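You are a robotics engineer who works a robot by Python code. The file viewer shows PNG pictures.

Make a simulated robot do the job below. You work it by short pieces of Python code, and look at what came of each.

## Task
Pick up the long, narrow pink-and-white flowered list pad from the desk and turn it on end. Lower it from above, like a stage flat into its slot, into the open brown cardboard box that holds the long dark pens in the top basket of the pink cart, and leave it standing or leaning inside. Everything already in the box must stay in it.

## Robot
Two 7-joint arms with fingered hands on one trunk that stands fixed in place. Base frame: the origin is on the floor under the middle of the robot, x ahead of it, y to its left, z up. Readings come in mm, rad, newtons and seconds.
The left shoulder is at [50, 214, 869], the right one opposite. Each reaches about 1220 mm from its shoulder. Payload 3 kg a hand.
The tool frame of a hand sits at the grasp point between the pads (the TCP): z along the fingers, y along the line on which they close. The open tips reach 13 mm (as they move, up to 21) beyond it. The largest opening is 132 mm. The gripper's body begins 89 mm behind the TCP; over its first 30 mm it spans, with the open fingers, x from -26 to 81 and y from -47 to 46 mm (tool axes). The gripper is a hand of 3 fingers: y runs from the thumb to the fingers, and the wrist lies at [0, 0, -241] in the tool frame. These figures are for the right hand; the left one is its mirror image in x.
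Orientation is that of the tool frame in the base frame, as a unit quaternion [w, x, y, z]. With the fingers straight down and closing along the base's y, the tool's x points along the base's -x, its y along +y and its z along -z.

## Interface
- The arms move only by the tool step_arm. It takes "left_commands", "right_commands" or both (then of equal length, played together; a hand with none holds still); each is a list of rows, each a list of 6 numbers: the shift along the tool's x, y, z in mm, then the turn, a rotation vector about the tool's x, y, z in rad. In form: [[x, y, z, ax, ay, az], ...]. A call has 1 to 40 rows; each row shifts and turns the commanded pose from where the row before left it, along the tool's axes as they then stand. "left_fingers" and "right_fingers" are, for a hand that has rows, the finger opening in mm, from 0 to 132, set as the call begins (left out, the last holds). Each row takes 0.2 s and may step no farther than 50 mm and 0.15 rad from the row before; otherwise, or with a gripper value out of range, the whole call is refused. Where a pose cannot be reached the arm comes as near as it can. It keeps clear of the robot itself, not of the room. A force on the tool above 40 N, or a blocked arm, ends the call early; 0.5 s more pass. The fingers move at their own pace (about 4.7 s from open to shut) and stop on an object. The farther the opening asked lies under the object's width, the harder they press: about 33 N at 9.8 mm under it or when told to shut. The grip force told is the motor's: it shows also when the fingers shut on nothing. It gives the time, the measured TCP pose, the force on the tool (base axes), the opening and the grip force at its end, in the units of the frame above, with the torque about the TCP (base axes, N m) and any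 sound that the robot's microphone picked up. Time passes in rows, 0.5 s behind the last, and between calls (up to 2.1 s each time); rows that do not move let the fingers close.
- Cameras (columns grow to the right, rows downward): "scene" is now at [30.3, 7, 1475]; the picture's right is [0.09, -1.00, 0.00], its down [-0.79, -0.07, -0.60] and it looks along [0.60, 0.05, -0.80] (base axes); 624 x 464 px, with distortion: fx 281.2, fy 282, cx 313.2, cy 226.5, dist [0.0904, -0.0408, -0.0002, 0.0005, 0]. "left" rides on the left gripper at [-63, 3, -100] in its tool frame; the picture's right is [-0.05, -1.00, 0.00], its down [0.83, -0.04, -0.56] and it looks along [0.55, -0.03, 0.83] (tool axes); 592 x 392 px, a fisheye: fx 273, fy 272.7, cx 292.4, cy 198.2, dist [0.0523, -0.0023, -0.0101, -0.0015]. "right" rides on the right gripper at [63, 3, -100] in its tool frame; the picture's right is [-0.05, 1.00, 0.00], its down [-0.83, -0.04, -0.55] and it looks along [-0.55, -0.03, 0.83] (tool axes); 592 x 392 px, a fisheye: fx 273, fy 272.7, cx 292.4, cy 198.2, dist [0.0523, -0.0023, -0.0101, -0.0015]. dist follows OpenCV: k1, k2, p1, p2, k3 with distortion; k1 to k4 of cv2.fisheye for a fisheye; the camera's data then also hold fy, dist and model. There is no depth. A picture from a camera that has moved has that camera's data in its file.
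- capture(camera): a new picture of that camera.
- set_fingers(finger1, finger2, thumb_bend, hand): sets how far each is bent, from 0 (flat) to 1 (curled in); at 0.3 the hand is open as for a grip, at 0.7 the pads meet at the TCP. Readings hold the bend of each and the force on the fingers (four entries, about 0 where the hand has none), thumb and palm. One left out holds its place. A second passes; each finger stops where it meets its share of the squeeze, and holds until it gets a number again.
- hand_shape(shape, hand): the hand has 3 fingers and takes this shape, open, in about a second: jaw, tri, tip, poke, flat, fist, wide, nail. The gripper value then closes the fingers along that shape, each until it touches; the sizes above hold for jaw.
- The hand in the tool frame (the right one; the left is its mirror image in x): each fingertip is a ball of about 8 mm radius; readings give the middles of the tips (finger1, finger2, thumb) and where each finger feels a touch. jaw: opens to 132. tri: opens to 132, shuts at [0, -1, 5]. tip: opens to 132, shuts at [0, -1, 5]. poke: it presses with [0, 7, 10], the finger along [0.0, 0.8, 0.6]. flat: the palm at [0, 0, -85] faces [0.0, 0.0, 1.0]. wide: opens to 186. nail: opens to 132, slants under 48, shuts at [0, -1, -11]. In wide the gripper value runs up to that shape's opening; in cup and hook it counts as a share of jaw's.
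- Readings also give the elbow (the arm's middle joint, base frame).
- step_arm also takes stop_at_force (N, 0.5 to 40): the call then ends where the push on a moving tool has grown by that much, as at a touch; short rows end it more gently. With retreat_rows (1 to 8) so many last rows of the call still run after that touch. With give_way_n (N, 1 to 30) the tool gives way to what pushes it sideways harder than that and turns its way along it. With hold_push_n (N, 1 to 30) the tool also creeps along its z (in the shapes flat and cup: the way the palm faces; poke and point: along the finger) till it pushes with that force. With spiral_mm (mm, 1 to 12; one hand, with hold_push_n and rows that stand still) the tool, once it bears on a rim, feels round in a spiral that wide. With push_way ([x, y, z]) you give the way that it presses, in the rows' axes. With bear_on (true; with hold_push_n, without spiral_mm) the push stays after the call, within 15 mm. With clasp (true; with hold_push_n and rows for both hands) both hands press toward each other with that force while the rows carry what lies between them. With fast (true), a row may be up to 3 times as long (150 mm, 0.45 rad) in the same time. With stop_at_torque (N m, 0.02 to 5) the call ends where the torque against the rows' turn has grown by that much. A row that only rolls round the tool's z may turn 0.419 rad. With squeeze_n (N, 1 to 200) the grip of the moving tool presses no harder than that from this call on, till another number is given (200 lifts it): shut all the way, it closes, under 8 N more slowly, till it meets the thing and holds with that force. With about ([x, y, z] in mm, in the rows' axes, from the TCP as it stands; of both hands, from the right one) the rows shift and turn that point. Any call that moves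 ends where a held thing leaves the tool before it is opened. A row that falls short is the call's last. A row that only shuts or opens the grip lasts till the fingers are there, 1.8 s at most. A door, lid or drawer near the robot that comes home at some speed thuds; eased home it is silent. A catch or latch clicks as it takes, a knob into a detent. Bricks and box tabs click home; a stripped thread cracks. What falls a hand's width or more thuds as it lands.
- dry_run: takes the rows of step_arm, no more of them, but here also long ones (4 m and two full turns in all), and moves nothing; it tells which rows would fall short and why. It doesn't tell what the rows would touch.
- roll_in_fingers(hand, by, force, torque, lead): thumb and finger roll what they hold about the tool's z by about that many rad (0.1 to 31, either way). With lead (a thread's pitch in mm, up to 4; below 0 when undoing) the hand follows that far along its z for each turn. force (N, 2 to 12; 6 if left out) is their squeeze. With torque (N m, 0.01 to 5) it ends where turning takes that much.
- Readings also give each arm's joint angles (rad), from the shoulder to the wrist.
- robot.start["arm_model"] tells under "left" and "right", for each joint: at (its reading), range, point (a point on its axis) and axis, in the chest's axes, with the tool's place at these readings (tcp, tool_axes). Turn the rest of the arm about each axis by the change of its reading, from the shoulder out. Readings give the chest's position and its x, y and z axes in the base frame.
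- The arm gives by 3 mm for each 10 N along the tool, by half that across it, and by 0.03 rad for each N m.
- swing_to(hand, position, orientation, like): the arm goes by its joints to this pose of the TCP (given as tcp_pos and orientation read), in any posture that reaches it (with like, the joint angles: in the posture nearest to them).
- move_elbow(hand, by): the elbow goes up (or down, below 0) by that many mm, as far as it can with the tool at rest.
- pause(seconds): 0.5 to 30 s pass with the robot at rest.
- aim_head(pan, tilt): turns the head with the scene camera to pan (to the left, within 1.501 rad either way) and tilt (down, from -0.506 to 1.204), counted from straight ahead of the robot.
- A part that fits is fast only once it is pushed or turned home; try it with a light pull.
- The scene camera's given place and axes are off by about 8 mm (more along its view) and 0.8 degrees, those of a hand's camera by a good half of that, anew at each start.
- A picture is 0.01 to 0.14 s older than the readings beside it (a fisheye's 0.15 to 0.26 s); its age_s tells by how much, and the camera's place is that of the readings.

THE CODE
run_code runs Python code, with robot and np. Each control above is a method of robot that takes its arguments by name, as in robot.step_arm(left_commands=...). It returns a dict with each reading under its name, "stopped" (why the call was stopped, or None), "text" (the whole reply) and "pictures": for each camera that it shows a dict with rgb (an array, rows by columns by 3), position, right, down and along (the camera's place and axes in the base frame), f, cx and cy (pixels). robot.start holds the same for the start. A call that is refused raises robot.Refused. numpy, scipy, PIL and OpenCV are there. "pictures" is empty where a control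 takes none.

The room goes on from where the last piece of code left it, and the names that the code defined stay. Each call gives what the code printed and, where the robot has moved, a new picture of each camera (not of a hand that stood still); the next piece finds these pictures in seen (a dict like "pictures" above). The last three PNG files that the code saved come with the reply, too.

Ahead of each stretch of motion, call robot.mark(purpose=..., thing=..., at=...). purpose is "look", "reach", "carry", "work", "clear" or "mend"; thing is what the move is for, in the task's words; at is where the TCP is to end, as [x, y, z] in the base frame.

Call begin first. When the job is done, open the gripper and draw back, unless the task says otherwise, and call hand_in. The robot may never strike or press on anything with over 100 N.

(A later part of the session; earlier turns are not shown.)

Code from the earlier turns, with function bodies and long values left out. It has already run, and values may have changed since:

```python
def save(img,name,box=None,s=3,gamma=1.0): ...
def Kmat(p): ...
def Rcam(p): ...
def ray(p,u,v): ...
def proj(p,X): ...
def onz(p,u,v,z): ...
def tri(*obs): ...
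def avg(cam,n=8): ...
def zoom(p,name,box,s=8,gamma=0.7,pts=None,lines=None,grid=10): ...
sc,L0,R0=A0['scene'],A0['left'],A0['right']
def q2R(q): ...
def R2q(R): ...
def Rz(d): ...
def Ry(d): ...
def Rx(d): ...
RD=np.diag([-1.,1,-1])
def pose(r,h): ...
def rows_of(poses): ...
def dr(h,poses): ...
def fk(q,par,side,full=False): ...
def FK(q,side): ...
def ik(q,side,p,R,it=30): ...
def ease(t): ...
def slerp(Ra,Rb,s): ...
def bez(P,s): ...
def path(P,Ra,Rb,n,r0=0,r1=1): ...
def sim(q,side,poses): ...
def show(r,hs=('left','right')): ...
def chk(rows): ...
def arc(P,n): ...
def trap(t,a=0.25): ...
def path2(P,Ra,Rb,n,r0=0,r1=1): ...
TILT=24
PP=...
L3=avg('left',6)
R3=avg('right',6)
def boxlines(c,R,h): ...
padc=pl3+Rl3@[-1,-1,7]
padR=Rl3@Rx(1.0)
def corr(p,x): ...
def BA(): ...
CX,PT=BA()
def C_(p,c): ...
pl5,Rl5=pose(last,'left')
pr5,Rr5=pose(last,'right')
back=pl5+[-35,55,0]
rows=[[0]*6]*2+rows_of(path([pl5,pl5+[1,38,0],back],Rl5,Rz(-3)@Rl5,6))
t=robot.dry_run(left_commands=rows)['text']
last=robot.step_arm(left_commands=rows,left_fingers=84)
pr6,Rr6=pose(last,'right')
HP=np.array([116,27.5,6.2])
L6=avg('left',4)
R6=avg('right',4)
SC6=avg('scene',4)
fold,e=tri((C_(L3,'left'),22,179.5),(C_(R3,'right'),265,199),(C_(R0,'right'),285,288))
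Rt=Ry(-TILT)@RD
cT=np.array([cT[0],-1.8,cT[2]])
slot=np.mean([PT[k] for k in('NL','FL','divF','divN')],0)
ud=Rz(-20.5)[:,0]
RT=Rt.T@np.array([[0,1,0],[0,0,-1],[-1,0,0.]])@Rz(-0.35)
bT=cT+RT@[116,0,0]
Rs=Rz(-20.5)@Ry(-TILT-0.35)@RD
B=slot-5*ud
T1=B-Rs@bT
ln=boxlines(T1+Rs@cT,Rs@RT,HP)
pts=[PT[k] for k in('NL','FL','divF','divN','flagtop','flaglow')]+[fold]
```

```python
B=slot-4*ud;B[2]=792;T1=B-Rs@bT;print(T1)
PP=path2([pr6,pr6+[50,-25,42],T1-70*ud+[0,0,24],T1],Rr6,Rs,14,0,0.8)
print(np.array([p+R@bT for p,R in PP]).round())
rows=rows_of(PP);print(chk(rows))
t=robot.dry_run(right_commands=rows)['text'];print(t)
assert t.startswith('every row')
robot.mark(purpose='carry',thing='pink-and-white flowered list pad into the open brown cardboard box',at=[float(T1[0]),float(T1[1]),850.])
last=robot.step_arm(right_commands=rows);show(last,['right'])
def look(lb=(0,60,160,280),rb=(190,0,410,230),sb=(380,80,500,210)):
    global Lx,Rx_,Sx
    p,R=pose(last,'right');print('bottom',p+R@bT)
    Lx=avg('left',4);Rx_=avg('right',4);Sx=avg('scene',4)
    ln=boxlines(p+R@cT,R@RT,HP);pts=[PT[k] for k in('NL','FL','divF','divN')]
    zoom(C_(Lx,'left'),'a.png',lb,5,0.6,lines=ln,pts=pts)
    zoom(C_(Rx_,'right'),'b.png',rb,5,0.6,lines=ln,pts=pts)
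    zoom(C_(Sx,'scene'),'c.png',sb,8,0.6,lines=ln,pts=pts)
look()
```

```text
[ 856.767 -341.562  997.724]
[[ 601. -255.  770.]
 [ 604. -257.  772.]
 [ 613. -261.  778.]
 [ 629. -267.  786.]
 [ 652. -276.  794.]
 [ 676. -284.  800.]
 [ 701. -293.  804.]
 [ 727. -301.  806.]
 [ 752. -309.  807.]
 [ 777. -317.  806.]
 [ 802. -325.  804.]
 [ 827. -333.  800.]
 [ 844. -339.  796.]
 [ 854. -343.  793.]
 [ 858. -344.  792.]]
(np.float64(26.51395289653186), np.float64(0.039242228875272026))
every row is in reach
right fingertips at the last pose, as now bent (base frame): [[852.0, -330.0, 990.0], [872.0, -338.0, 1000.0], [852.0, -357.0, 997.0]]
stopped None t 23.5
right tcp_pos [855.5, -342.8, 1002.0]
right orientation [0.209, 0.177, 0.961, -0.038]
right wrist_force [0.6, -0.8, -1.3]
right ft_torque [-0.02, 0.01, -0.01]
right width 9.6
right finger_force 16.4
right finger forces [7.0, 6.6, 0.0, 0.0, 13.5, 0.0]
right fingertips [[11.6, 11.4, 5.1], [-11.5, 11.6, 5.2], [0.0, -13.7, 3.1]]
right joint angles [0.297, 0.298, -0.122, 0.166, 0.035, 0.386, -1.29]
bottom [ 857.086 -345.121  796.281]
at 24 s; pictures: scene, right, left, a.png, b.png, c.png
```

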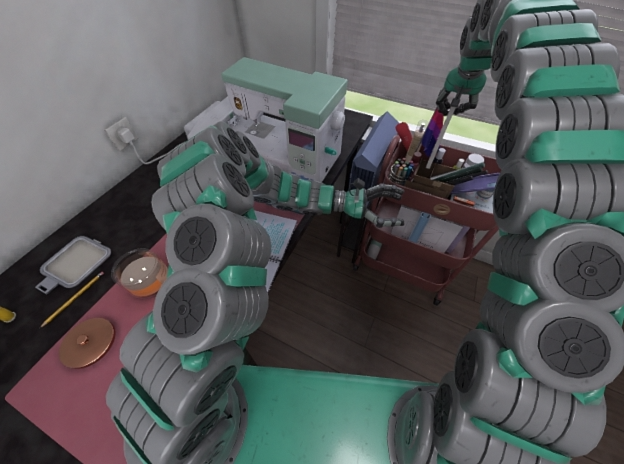

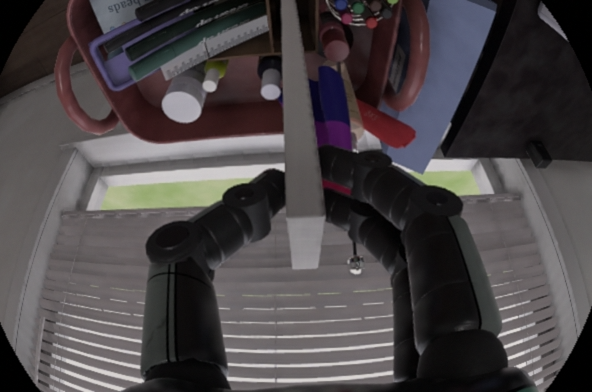

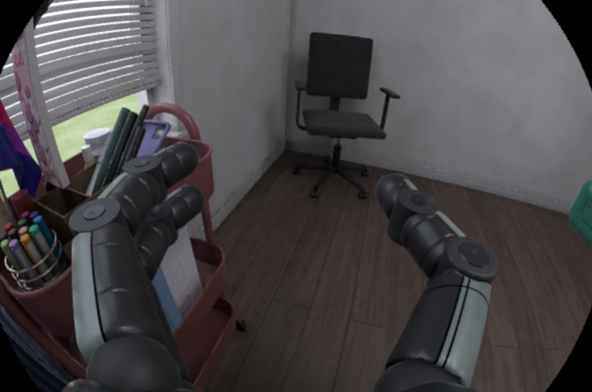

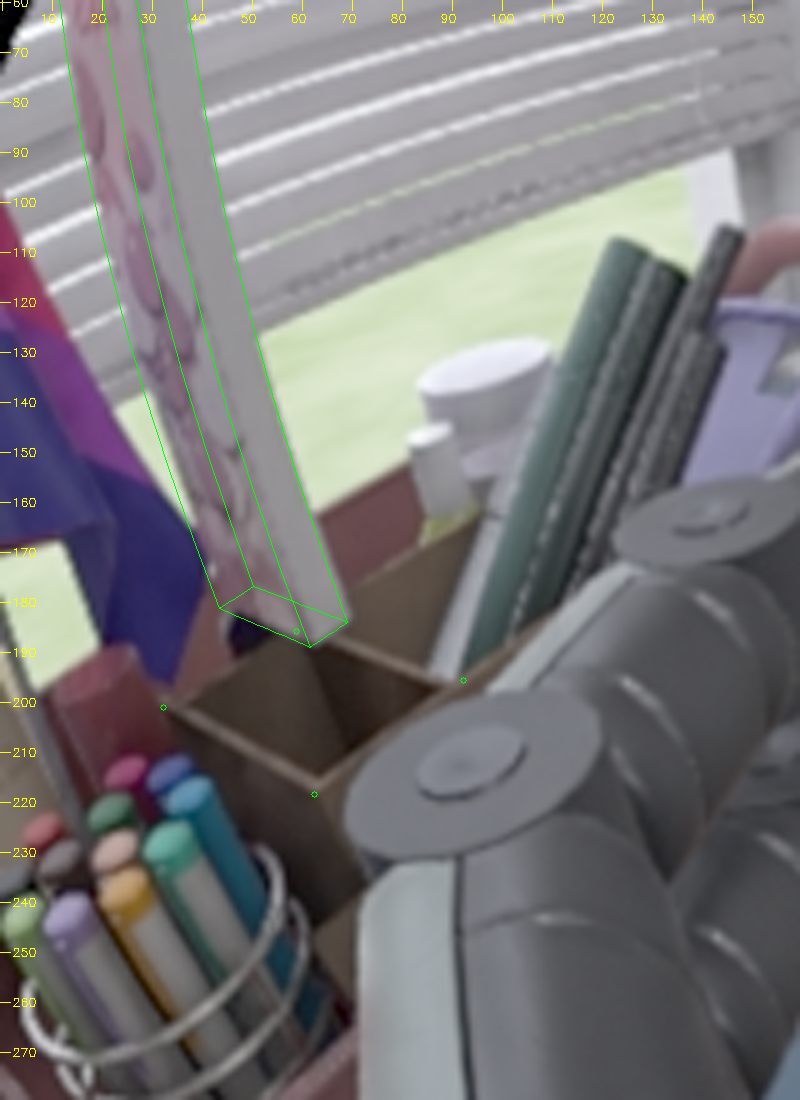

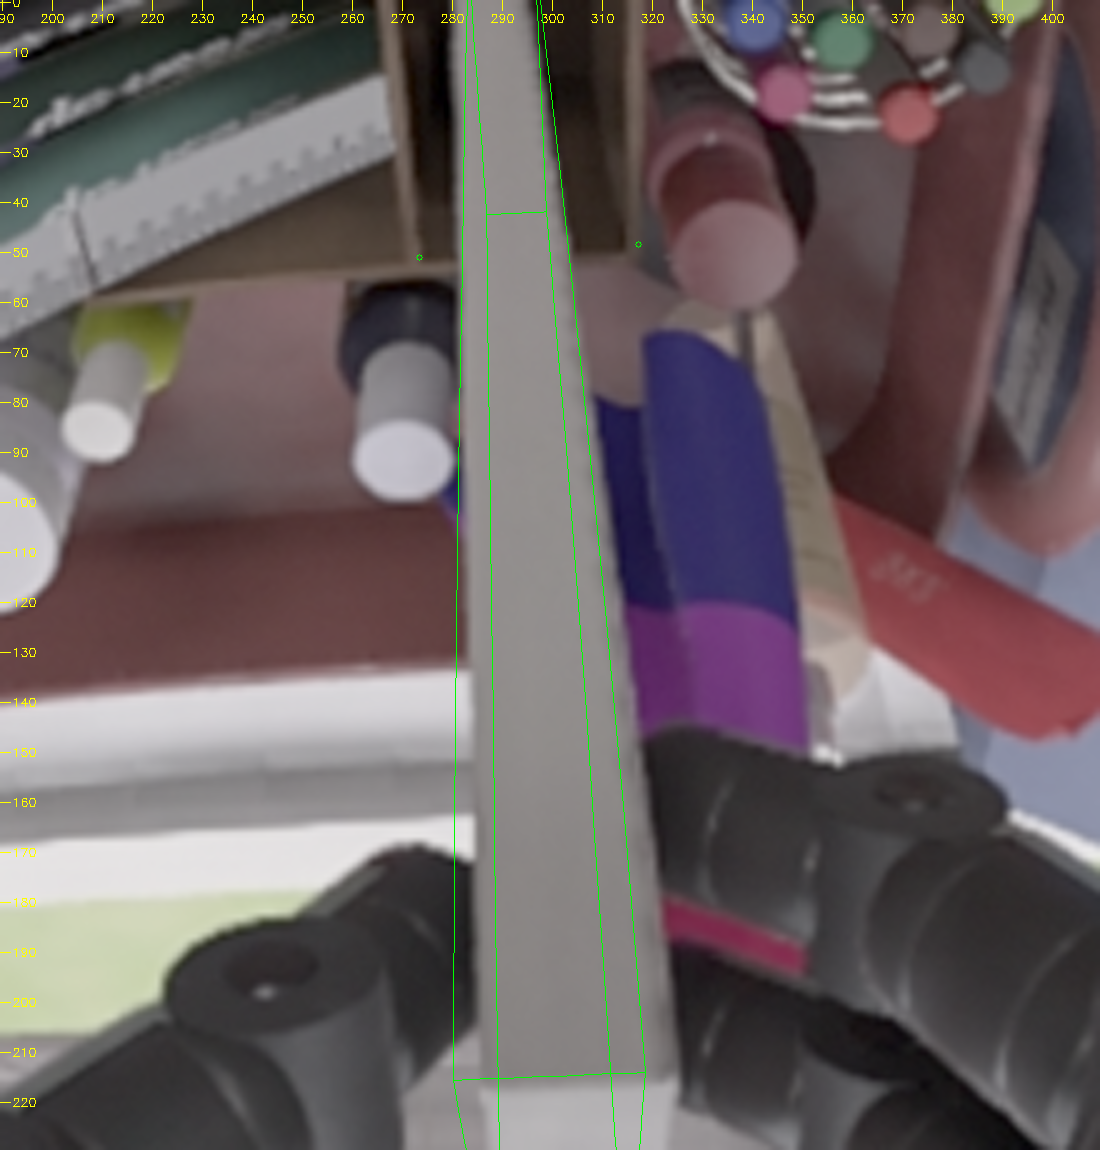

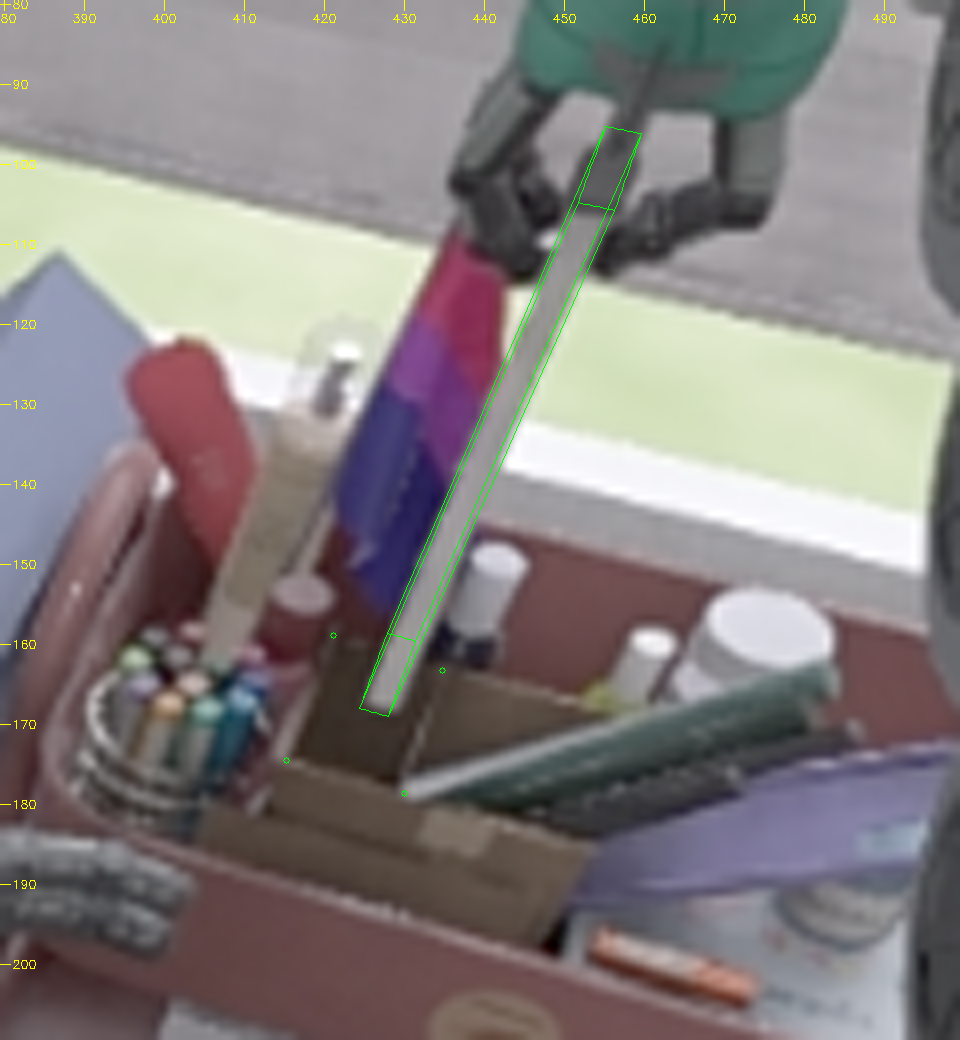

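```python
p,R=pose(last,'right')
sh=2.5*ud+1.0*Rz(-20.5)[:,1]
PP=[(p+sh*min(1,i/3)+[0,0,-5.0*i],R) for i in range(35)]
rows=rows_of(PP)
t=robot.dry_run(right_commands=rows)['text'];print(t)
assert t.startswith('every row')
last=robot.step_arm(right_commands=rows,stop_at_force=3);print(last['text'])
look()
```

```text
every row is in reach
right fingertips at the last pose, as now bent (base frame): [[853.0, -330.0, 821.0], [873.0, -337.0, 831.0], [853.0, -357.0, 828.0]]
clock: 30.4
left_tcp_pos: [565.8, -192.2, 882.5]
left_orientation: [0.484, 0.515, 0.484, -0.515]
left_wrist_force: [-0.2, 0.7, 0.2]
left_ft_torque: [0.04, -0.01, -0.04]
left_width: 81.6
left_finger_force: 0.1
left_shape: jaw
left_bend: [0.45, 0.45, 0.46]
left_finger forces: [0.0, 0.1, 0.1, 0.0, 0.0, 0.1]
left_fingertips: [[-12.6, 49.6, 5.4], [12.1, 50.2, 4.5], [-0.7, -51.4, 4.3]]
left_joint angles: [-0.569, 0.342, 0.52, 0.398, 0.974, 0.435, -1.1]
left_elbow: [486.5, 210.6, 1084.7]
right_tcp_pos: [858.2, -343.3, 849.9]
right_orientation: [0.209, 0.177, 0.961, -0.038]
right_wrist_force: [0.0, 0.9, -1.5]
right_ft_torque: [-0.05, 0.01, 0.04]
right_width: 10.0
right_finger_force: 16.2
right_shape: jaw
right_bend: [0.68, 0.68, 0.66]
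right_finger forces: [8.1, 6.9, 0.0, 0.1, 14.8, 0.1]
right_fingertips: [[11.6, 11.4, 5.1], [-11.5, 11.6, 5.2], [0.0, -13.7, 3.1]]
right_touch: [[12.0, 5.4, 5.0], [-11.1, 4.7, 4.9], [0.2, -7.7, 3.7]]
right_joint angles: [0.295, 0.33, -0.136, 0.237, 0.019, 0.258, -1.251]
right_elbow: [523.0, -270.2, 1225.6]
right joints allow a turn about the tool's z of: [4.189, -1.745]
chest position: [0.8, -0.1, 954.0]
chest axes: [[1.0, 0.0, 0.0], [0.0, 1.0, 0.0], [0.0, 0.0, 1.0]]
head pan, tilt: [0.087, 0.923]
stopped in row 32 (right hand): the force on the tool changed by as much as was asked; the commanded pose now lies on the row's line, as far along as the tool got
bottom [ 859.786 -345.621  644.181]
at 30 s; pictures: scene, right, left, a.png, b.png, c.png
```

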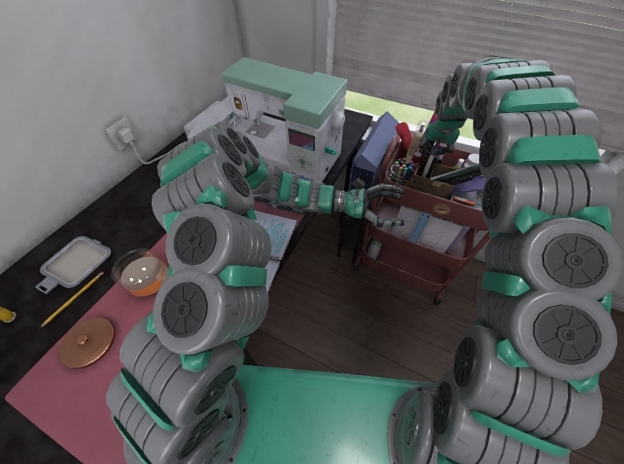

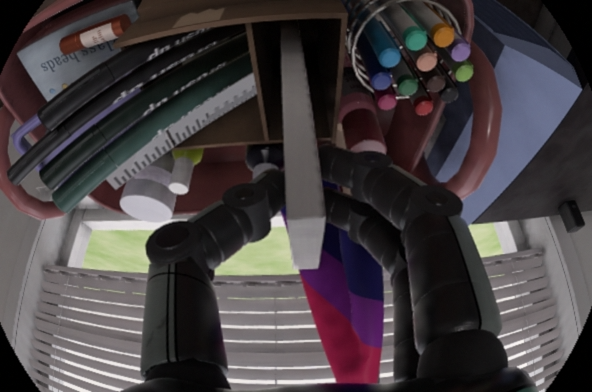

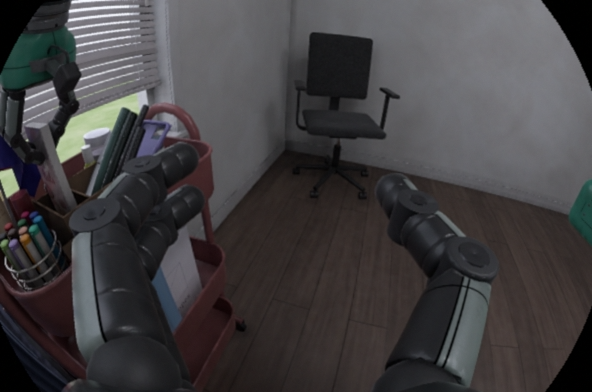

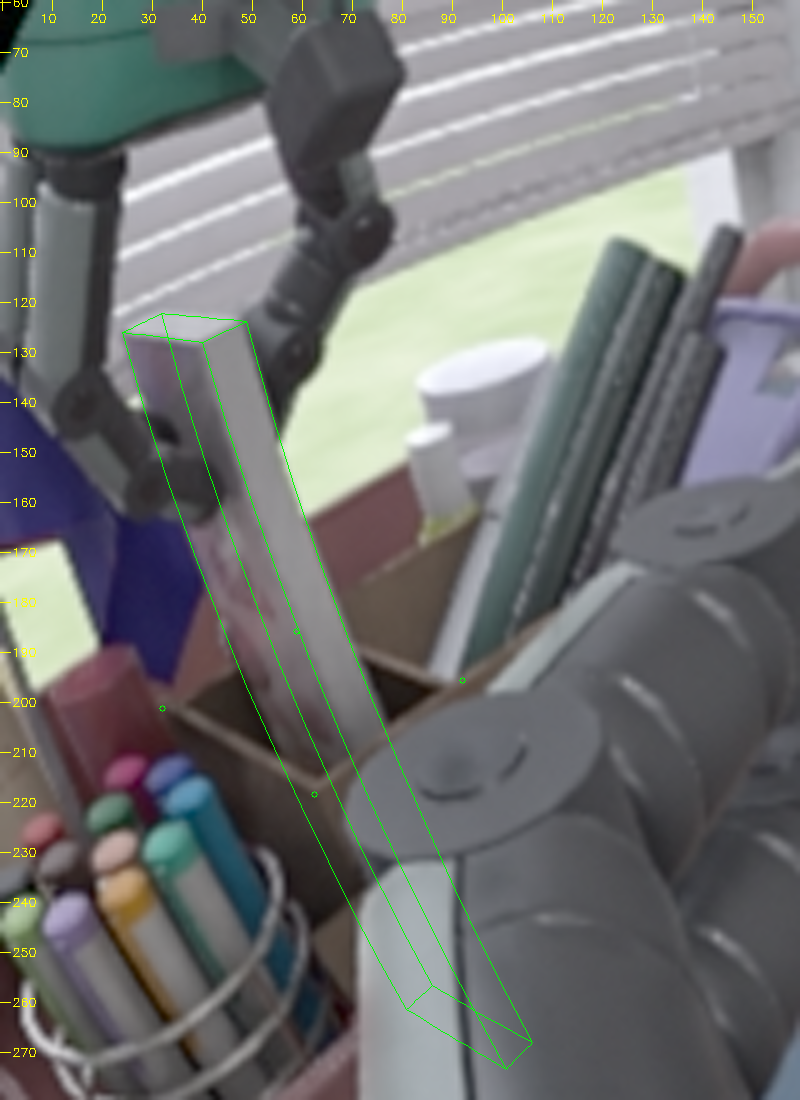

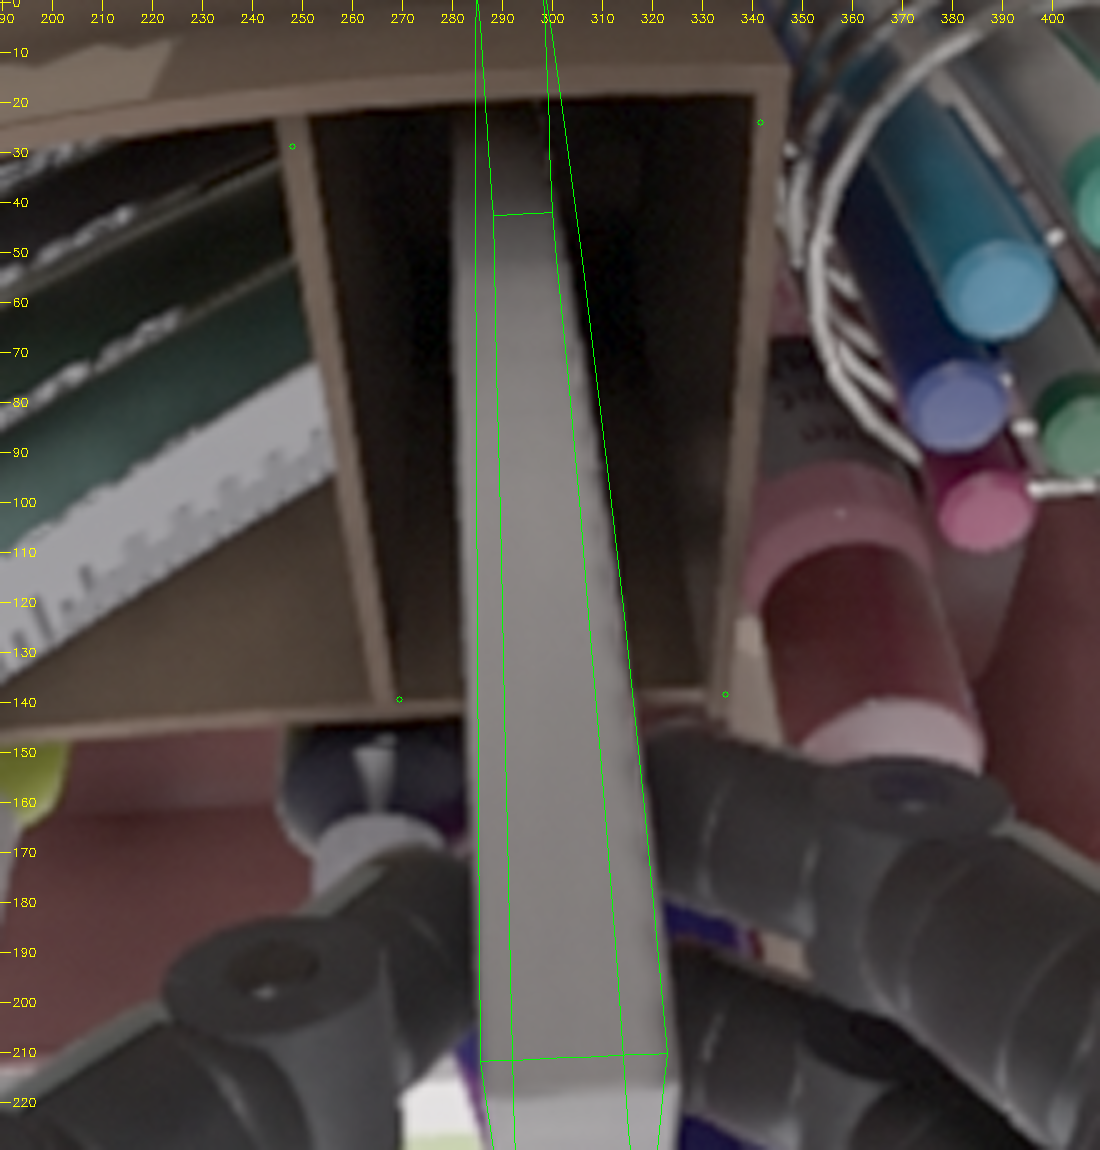

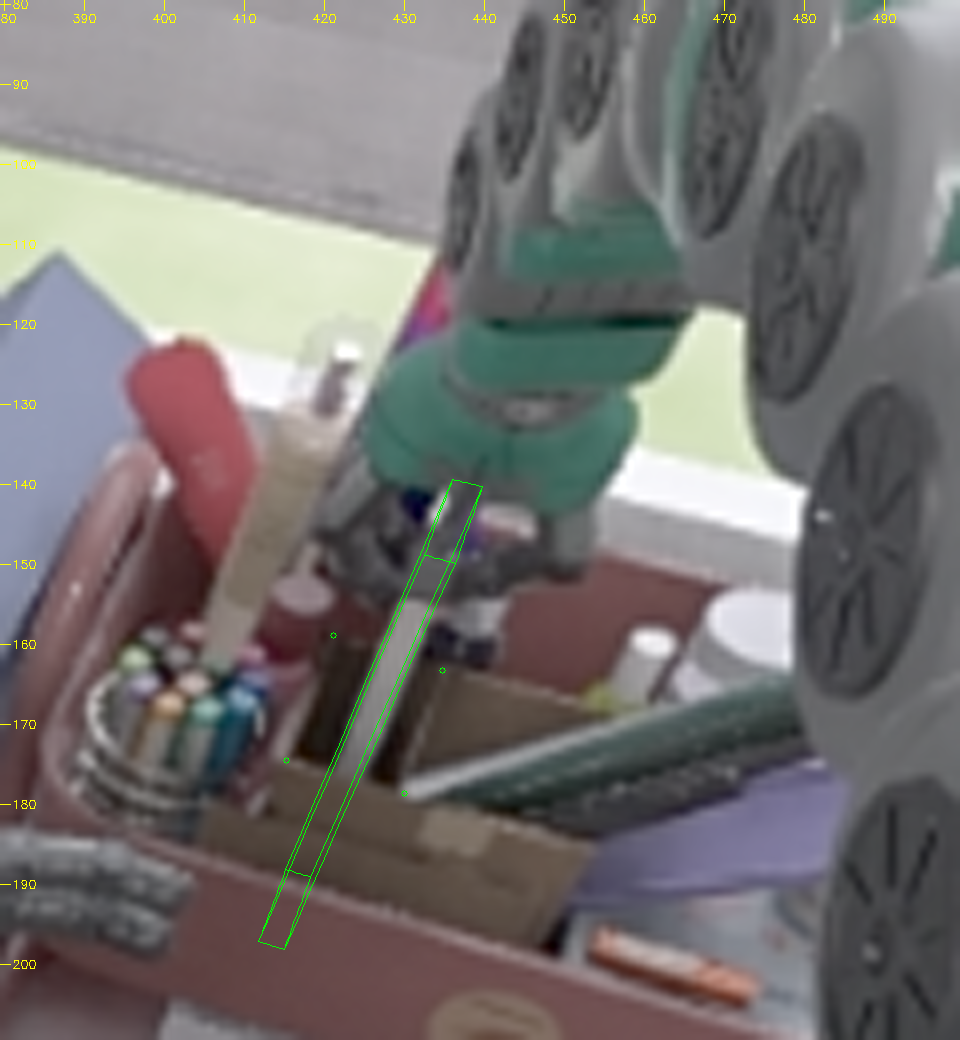

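```python
r=robot.pause(seconds=0.8);f=r['right_mean force'];print(f,r['right_tcp_pos'])
p,R=pose(r,'right');last=r
if f[2]<-0.5:
    d=R.T@np.array([0,0,-0.7])
    last=robot.step_arm(right_commands=[list(d)+[0,0,0]]*8,stop_at_force=2);show(last,['right'])
    p,R=pose(last,'right')
    seated=last['stopped'] is not None
else: seated=True
print('seated',seated)
if seated:
    end=p-90*ud+[0,0,135]
    robot.mark(purpose='clear',thing='pink-and-white flowered list pad',at=[float(x) for x in end])
    rows=[[0]*6]*4+rows_of(path([p,p-70*R[:,2],end],R,R,10));print(chk(rows))
    last=robot.step_arm(right_commands=rows,right_fingers=44);print(last['text'])
    Le=avg('left',4);Re=avg('right',4);Se=avg('scene',4)
    ln=boxlines(p+R@cT,R@RT,HP)
    zoom(C_(Le,'left'),'a.png',(0,60,180,300),5,0.6)
    zoom(C_(Re,'right'),'b.png',(100,0,440,240),4,0.6)
    zoom(C_(Se,'scene'),'c.png',(360,80,520,240),7,0.6)
```

```text
[-0.16, -0.06, -1.31] [858.3, -343.3, 850.0]
stopped stopped in row 3 (right hand): the force on the tool changed by as much as was asked; the commanded pose now lies on the row's line, as far along as the tool got t 32.3
right tcp_pos [858.4, -343.3, 849.7]
right orientation [0.209, 0.177, 0.961, -0.038]
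right wrist_force [0.1, -0.8, 0.5]
right ft_torque [0.0, -0.03, 0.03]
right width 9.7
right finger_force 16.2
right finger forces [8.0, 6.5, 0.1, 0.0, 14.5, 0.0]
right fingertips [[12.2, 9.7, 4.8], [-11.5, 11.6, 5.2], [-0.2, -14.2, 3.9]]
right joint angles [0.295, 0.33, -0.136, 0.237, 0.019, 0.258, -1.251]
seated True
(np.float64(24.544304930935517), np.float64(0.0))
clock: 36.6
left_tcp_pos: [565.8, -192.2, 882.6]
left_orientation: [0.483, 0.516, 0.485, -0.515]
left_wrist_force: [0.4, 0.3, 0.4]
left_ft_torque: [0.01, -0.01, -0.01]
left_width: 81.6
left_finger_force: 0.1
left_shape: jaw
left_bend: [0.45, 0.45, 0.46]
left_finger forces: [0.0, 0.0, 0.1, 0.0, 0.0, 0.0]
left_fingertips: [[-12.6, 49.6, 5.4], [12.1, 50.2, 4.5], [-0.7, -51.4, 4.3]]
left_joint angles: [-0.569, 0.342, 0.52, 0.398, 0.974, 0.435, -1.1]
left_elbow: [486.5, 210.6, 1084.7]
right_tcp_pos: [774.8, -311.2, 986.7]
right_orientation: [0.21, 0.176, 0.961, -0.038]
right_wrist_force: [-0.8, -0.1, -0.2]
right_ft_torque: [0.0, 0.0, -0.03]
right_width: 43.9
right_finger_force: 0.0
right_shape: jaw
right_bend: [0.57, 0.57, 0.56]
right_finger forces: [0.0, 0.1, 0.1, 0.1, 0.1, 0.0]
right_fingertips: [[12.0, 30.9, 4.2], [-11.9, 29.4, 4.8], [0.2, -31.3, 3.4]]
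right_joint angles: [0.218, 0.208, -0.112, 0.311, 0.07, 0.286, -1.29]
right_elbow: [434.5, -234.6, 1348.1]
right joints allow a turn about the tool's z of: [4.363, -1.92]
chest position: [0.8, -0.1, 954.0]
chest axes: [[1.0, 0.0, 0.0], [0.0, 1.0, 0.0], [0.0, 0.0, 1.0]]
head pan, tilt: [0.087, 0.923]
at 37 s; pictures: scene, right, a.png, b.png, c.png
```

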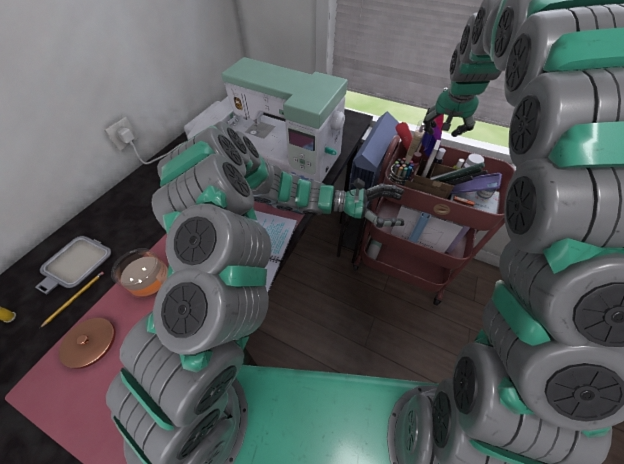

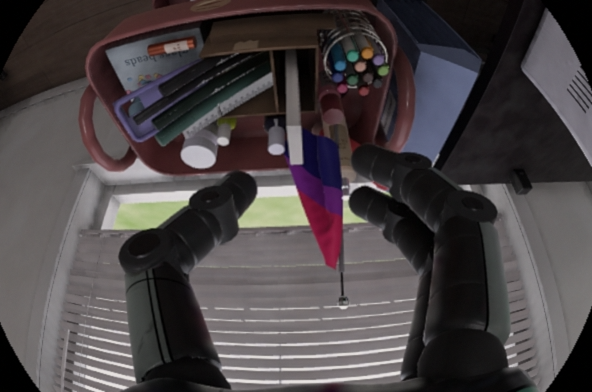

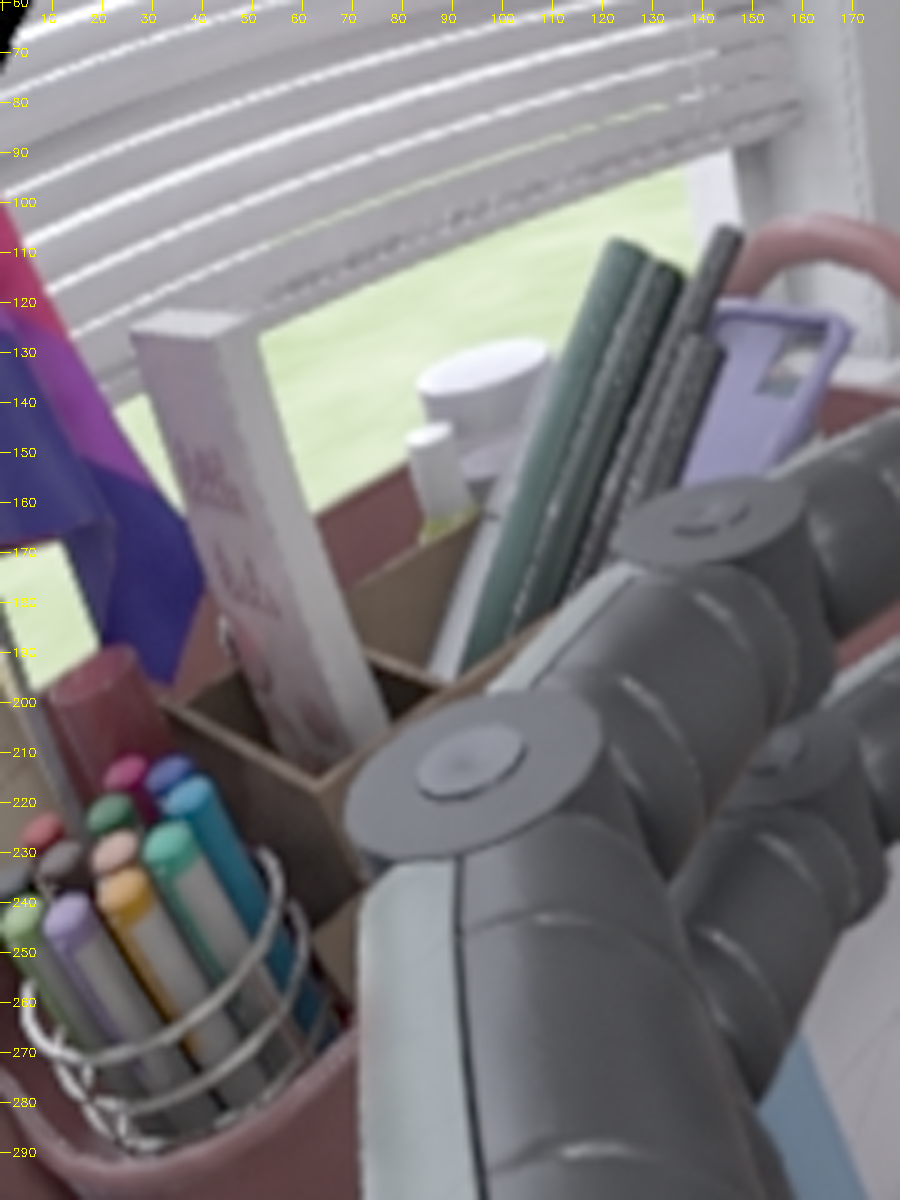

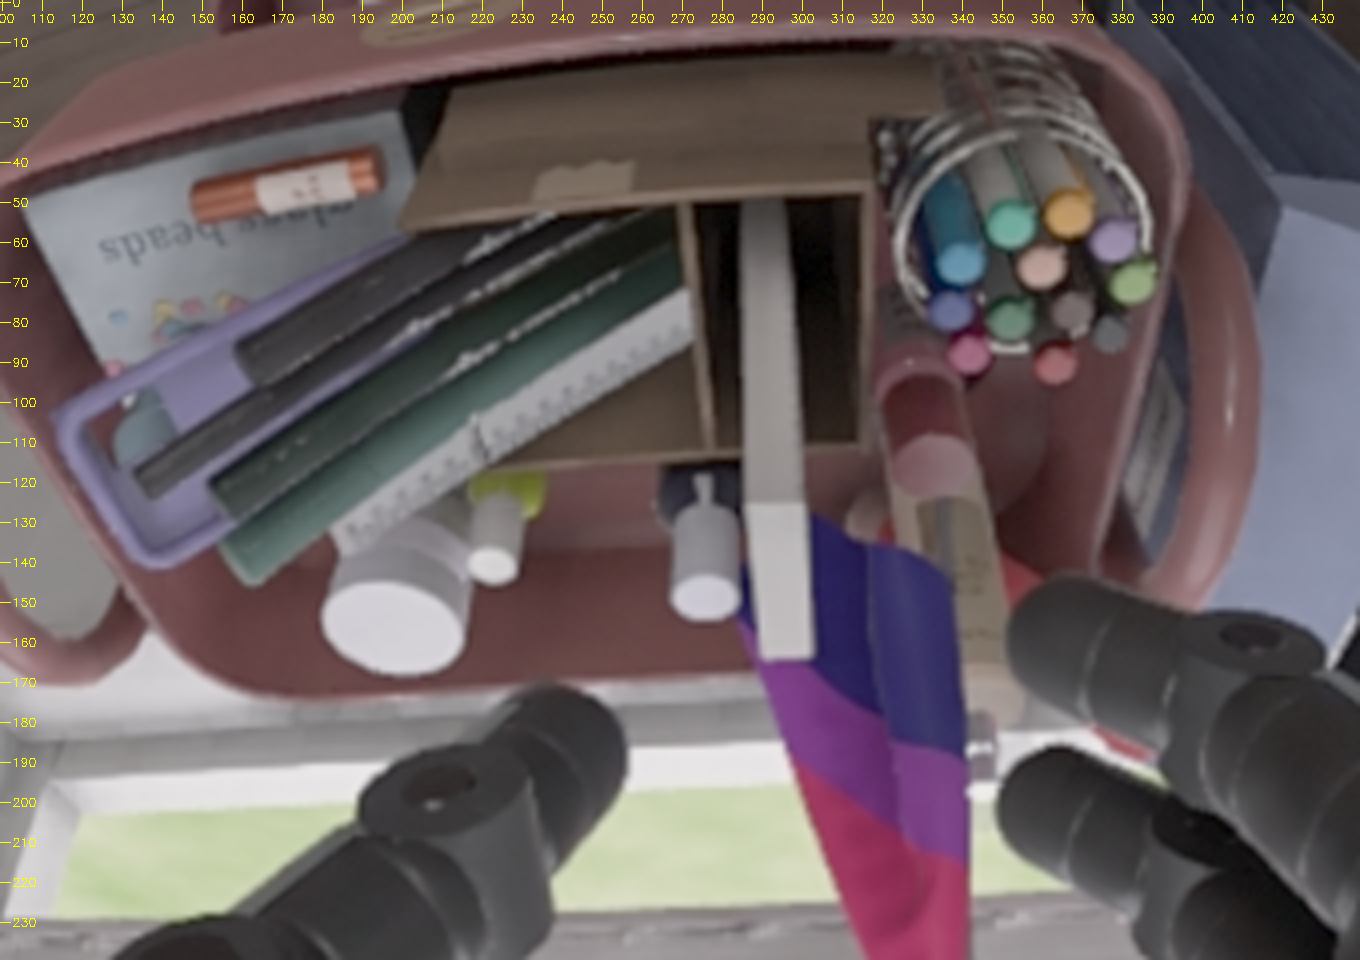

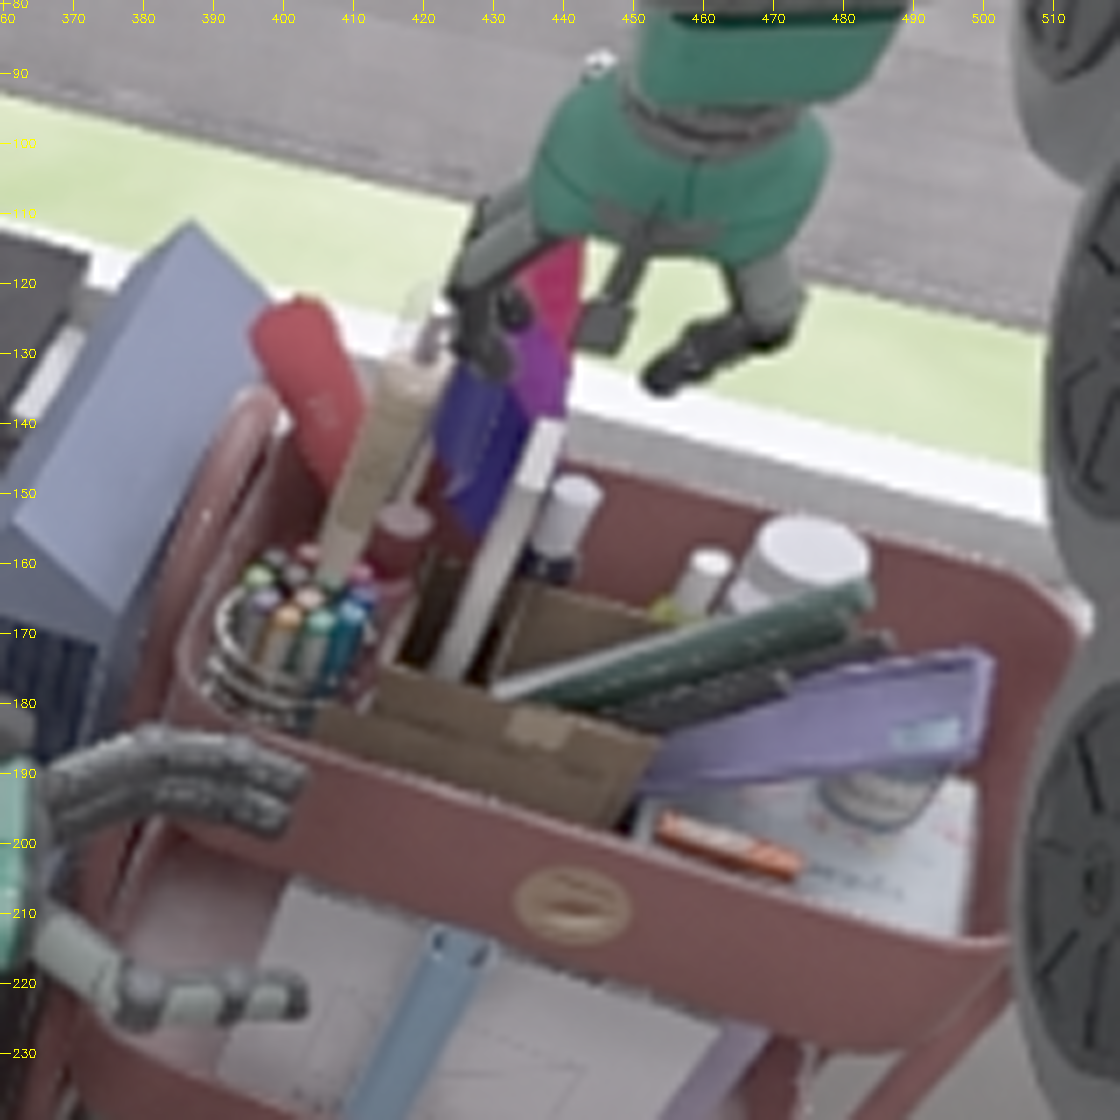

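Request:
hand_in()

```text
Handed in.
```

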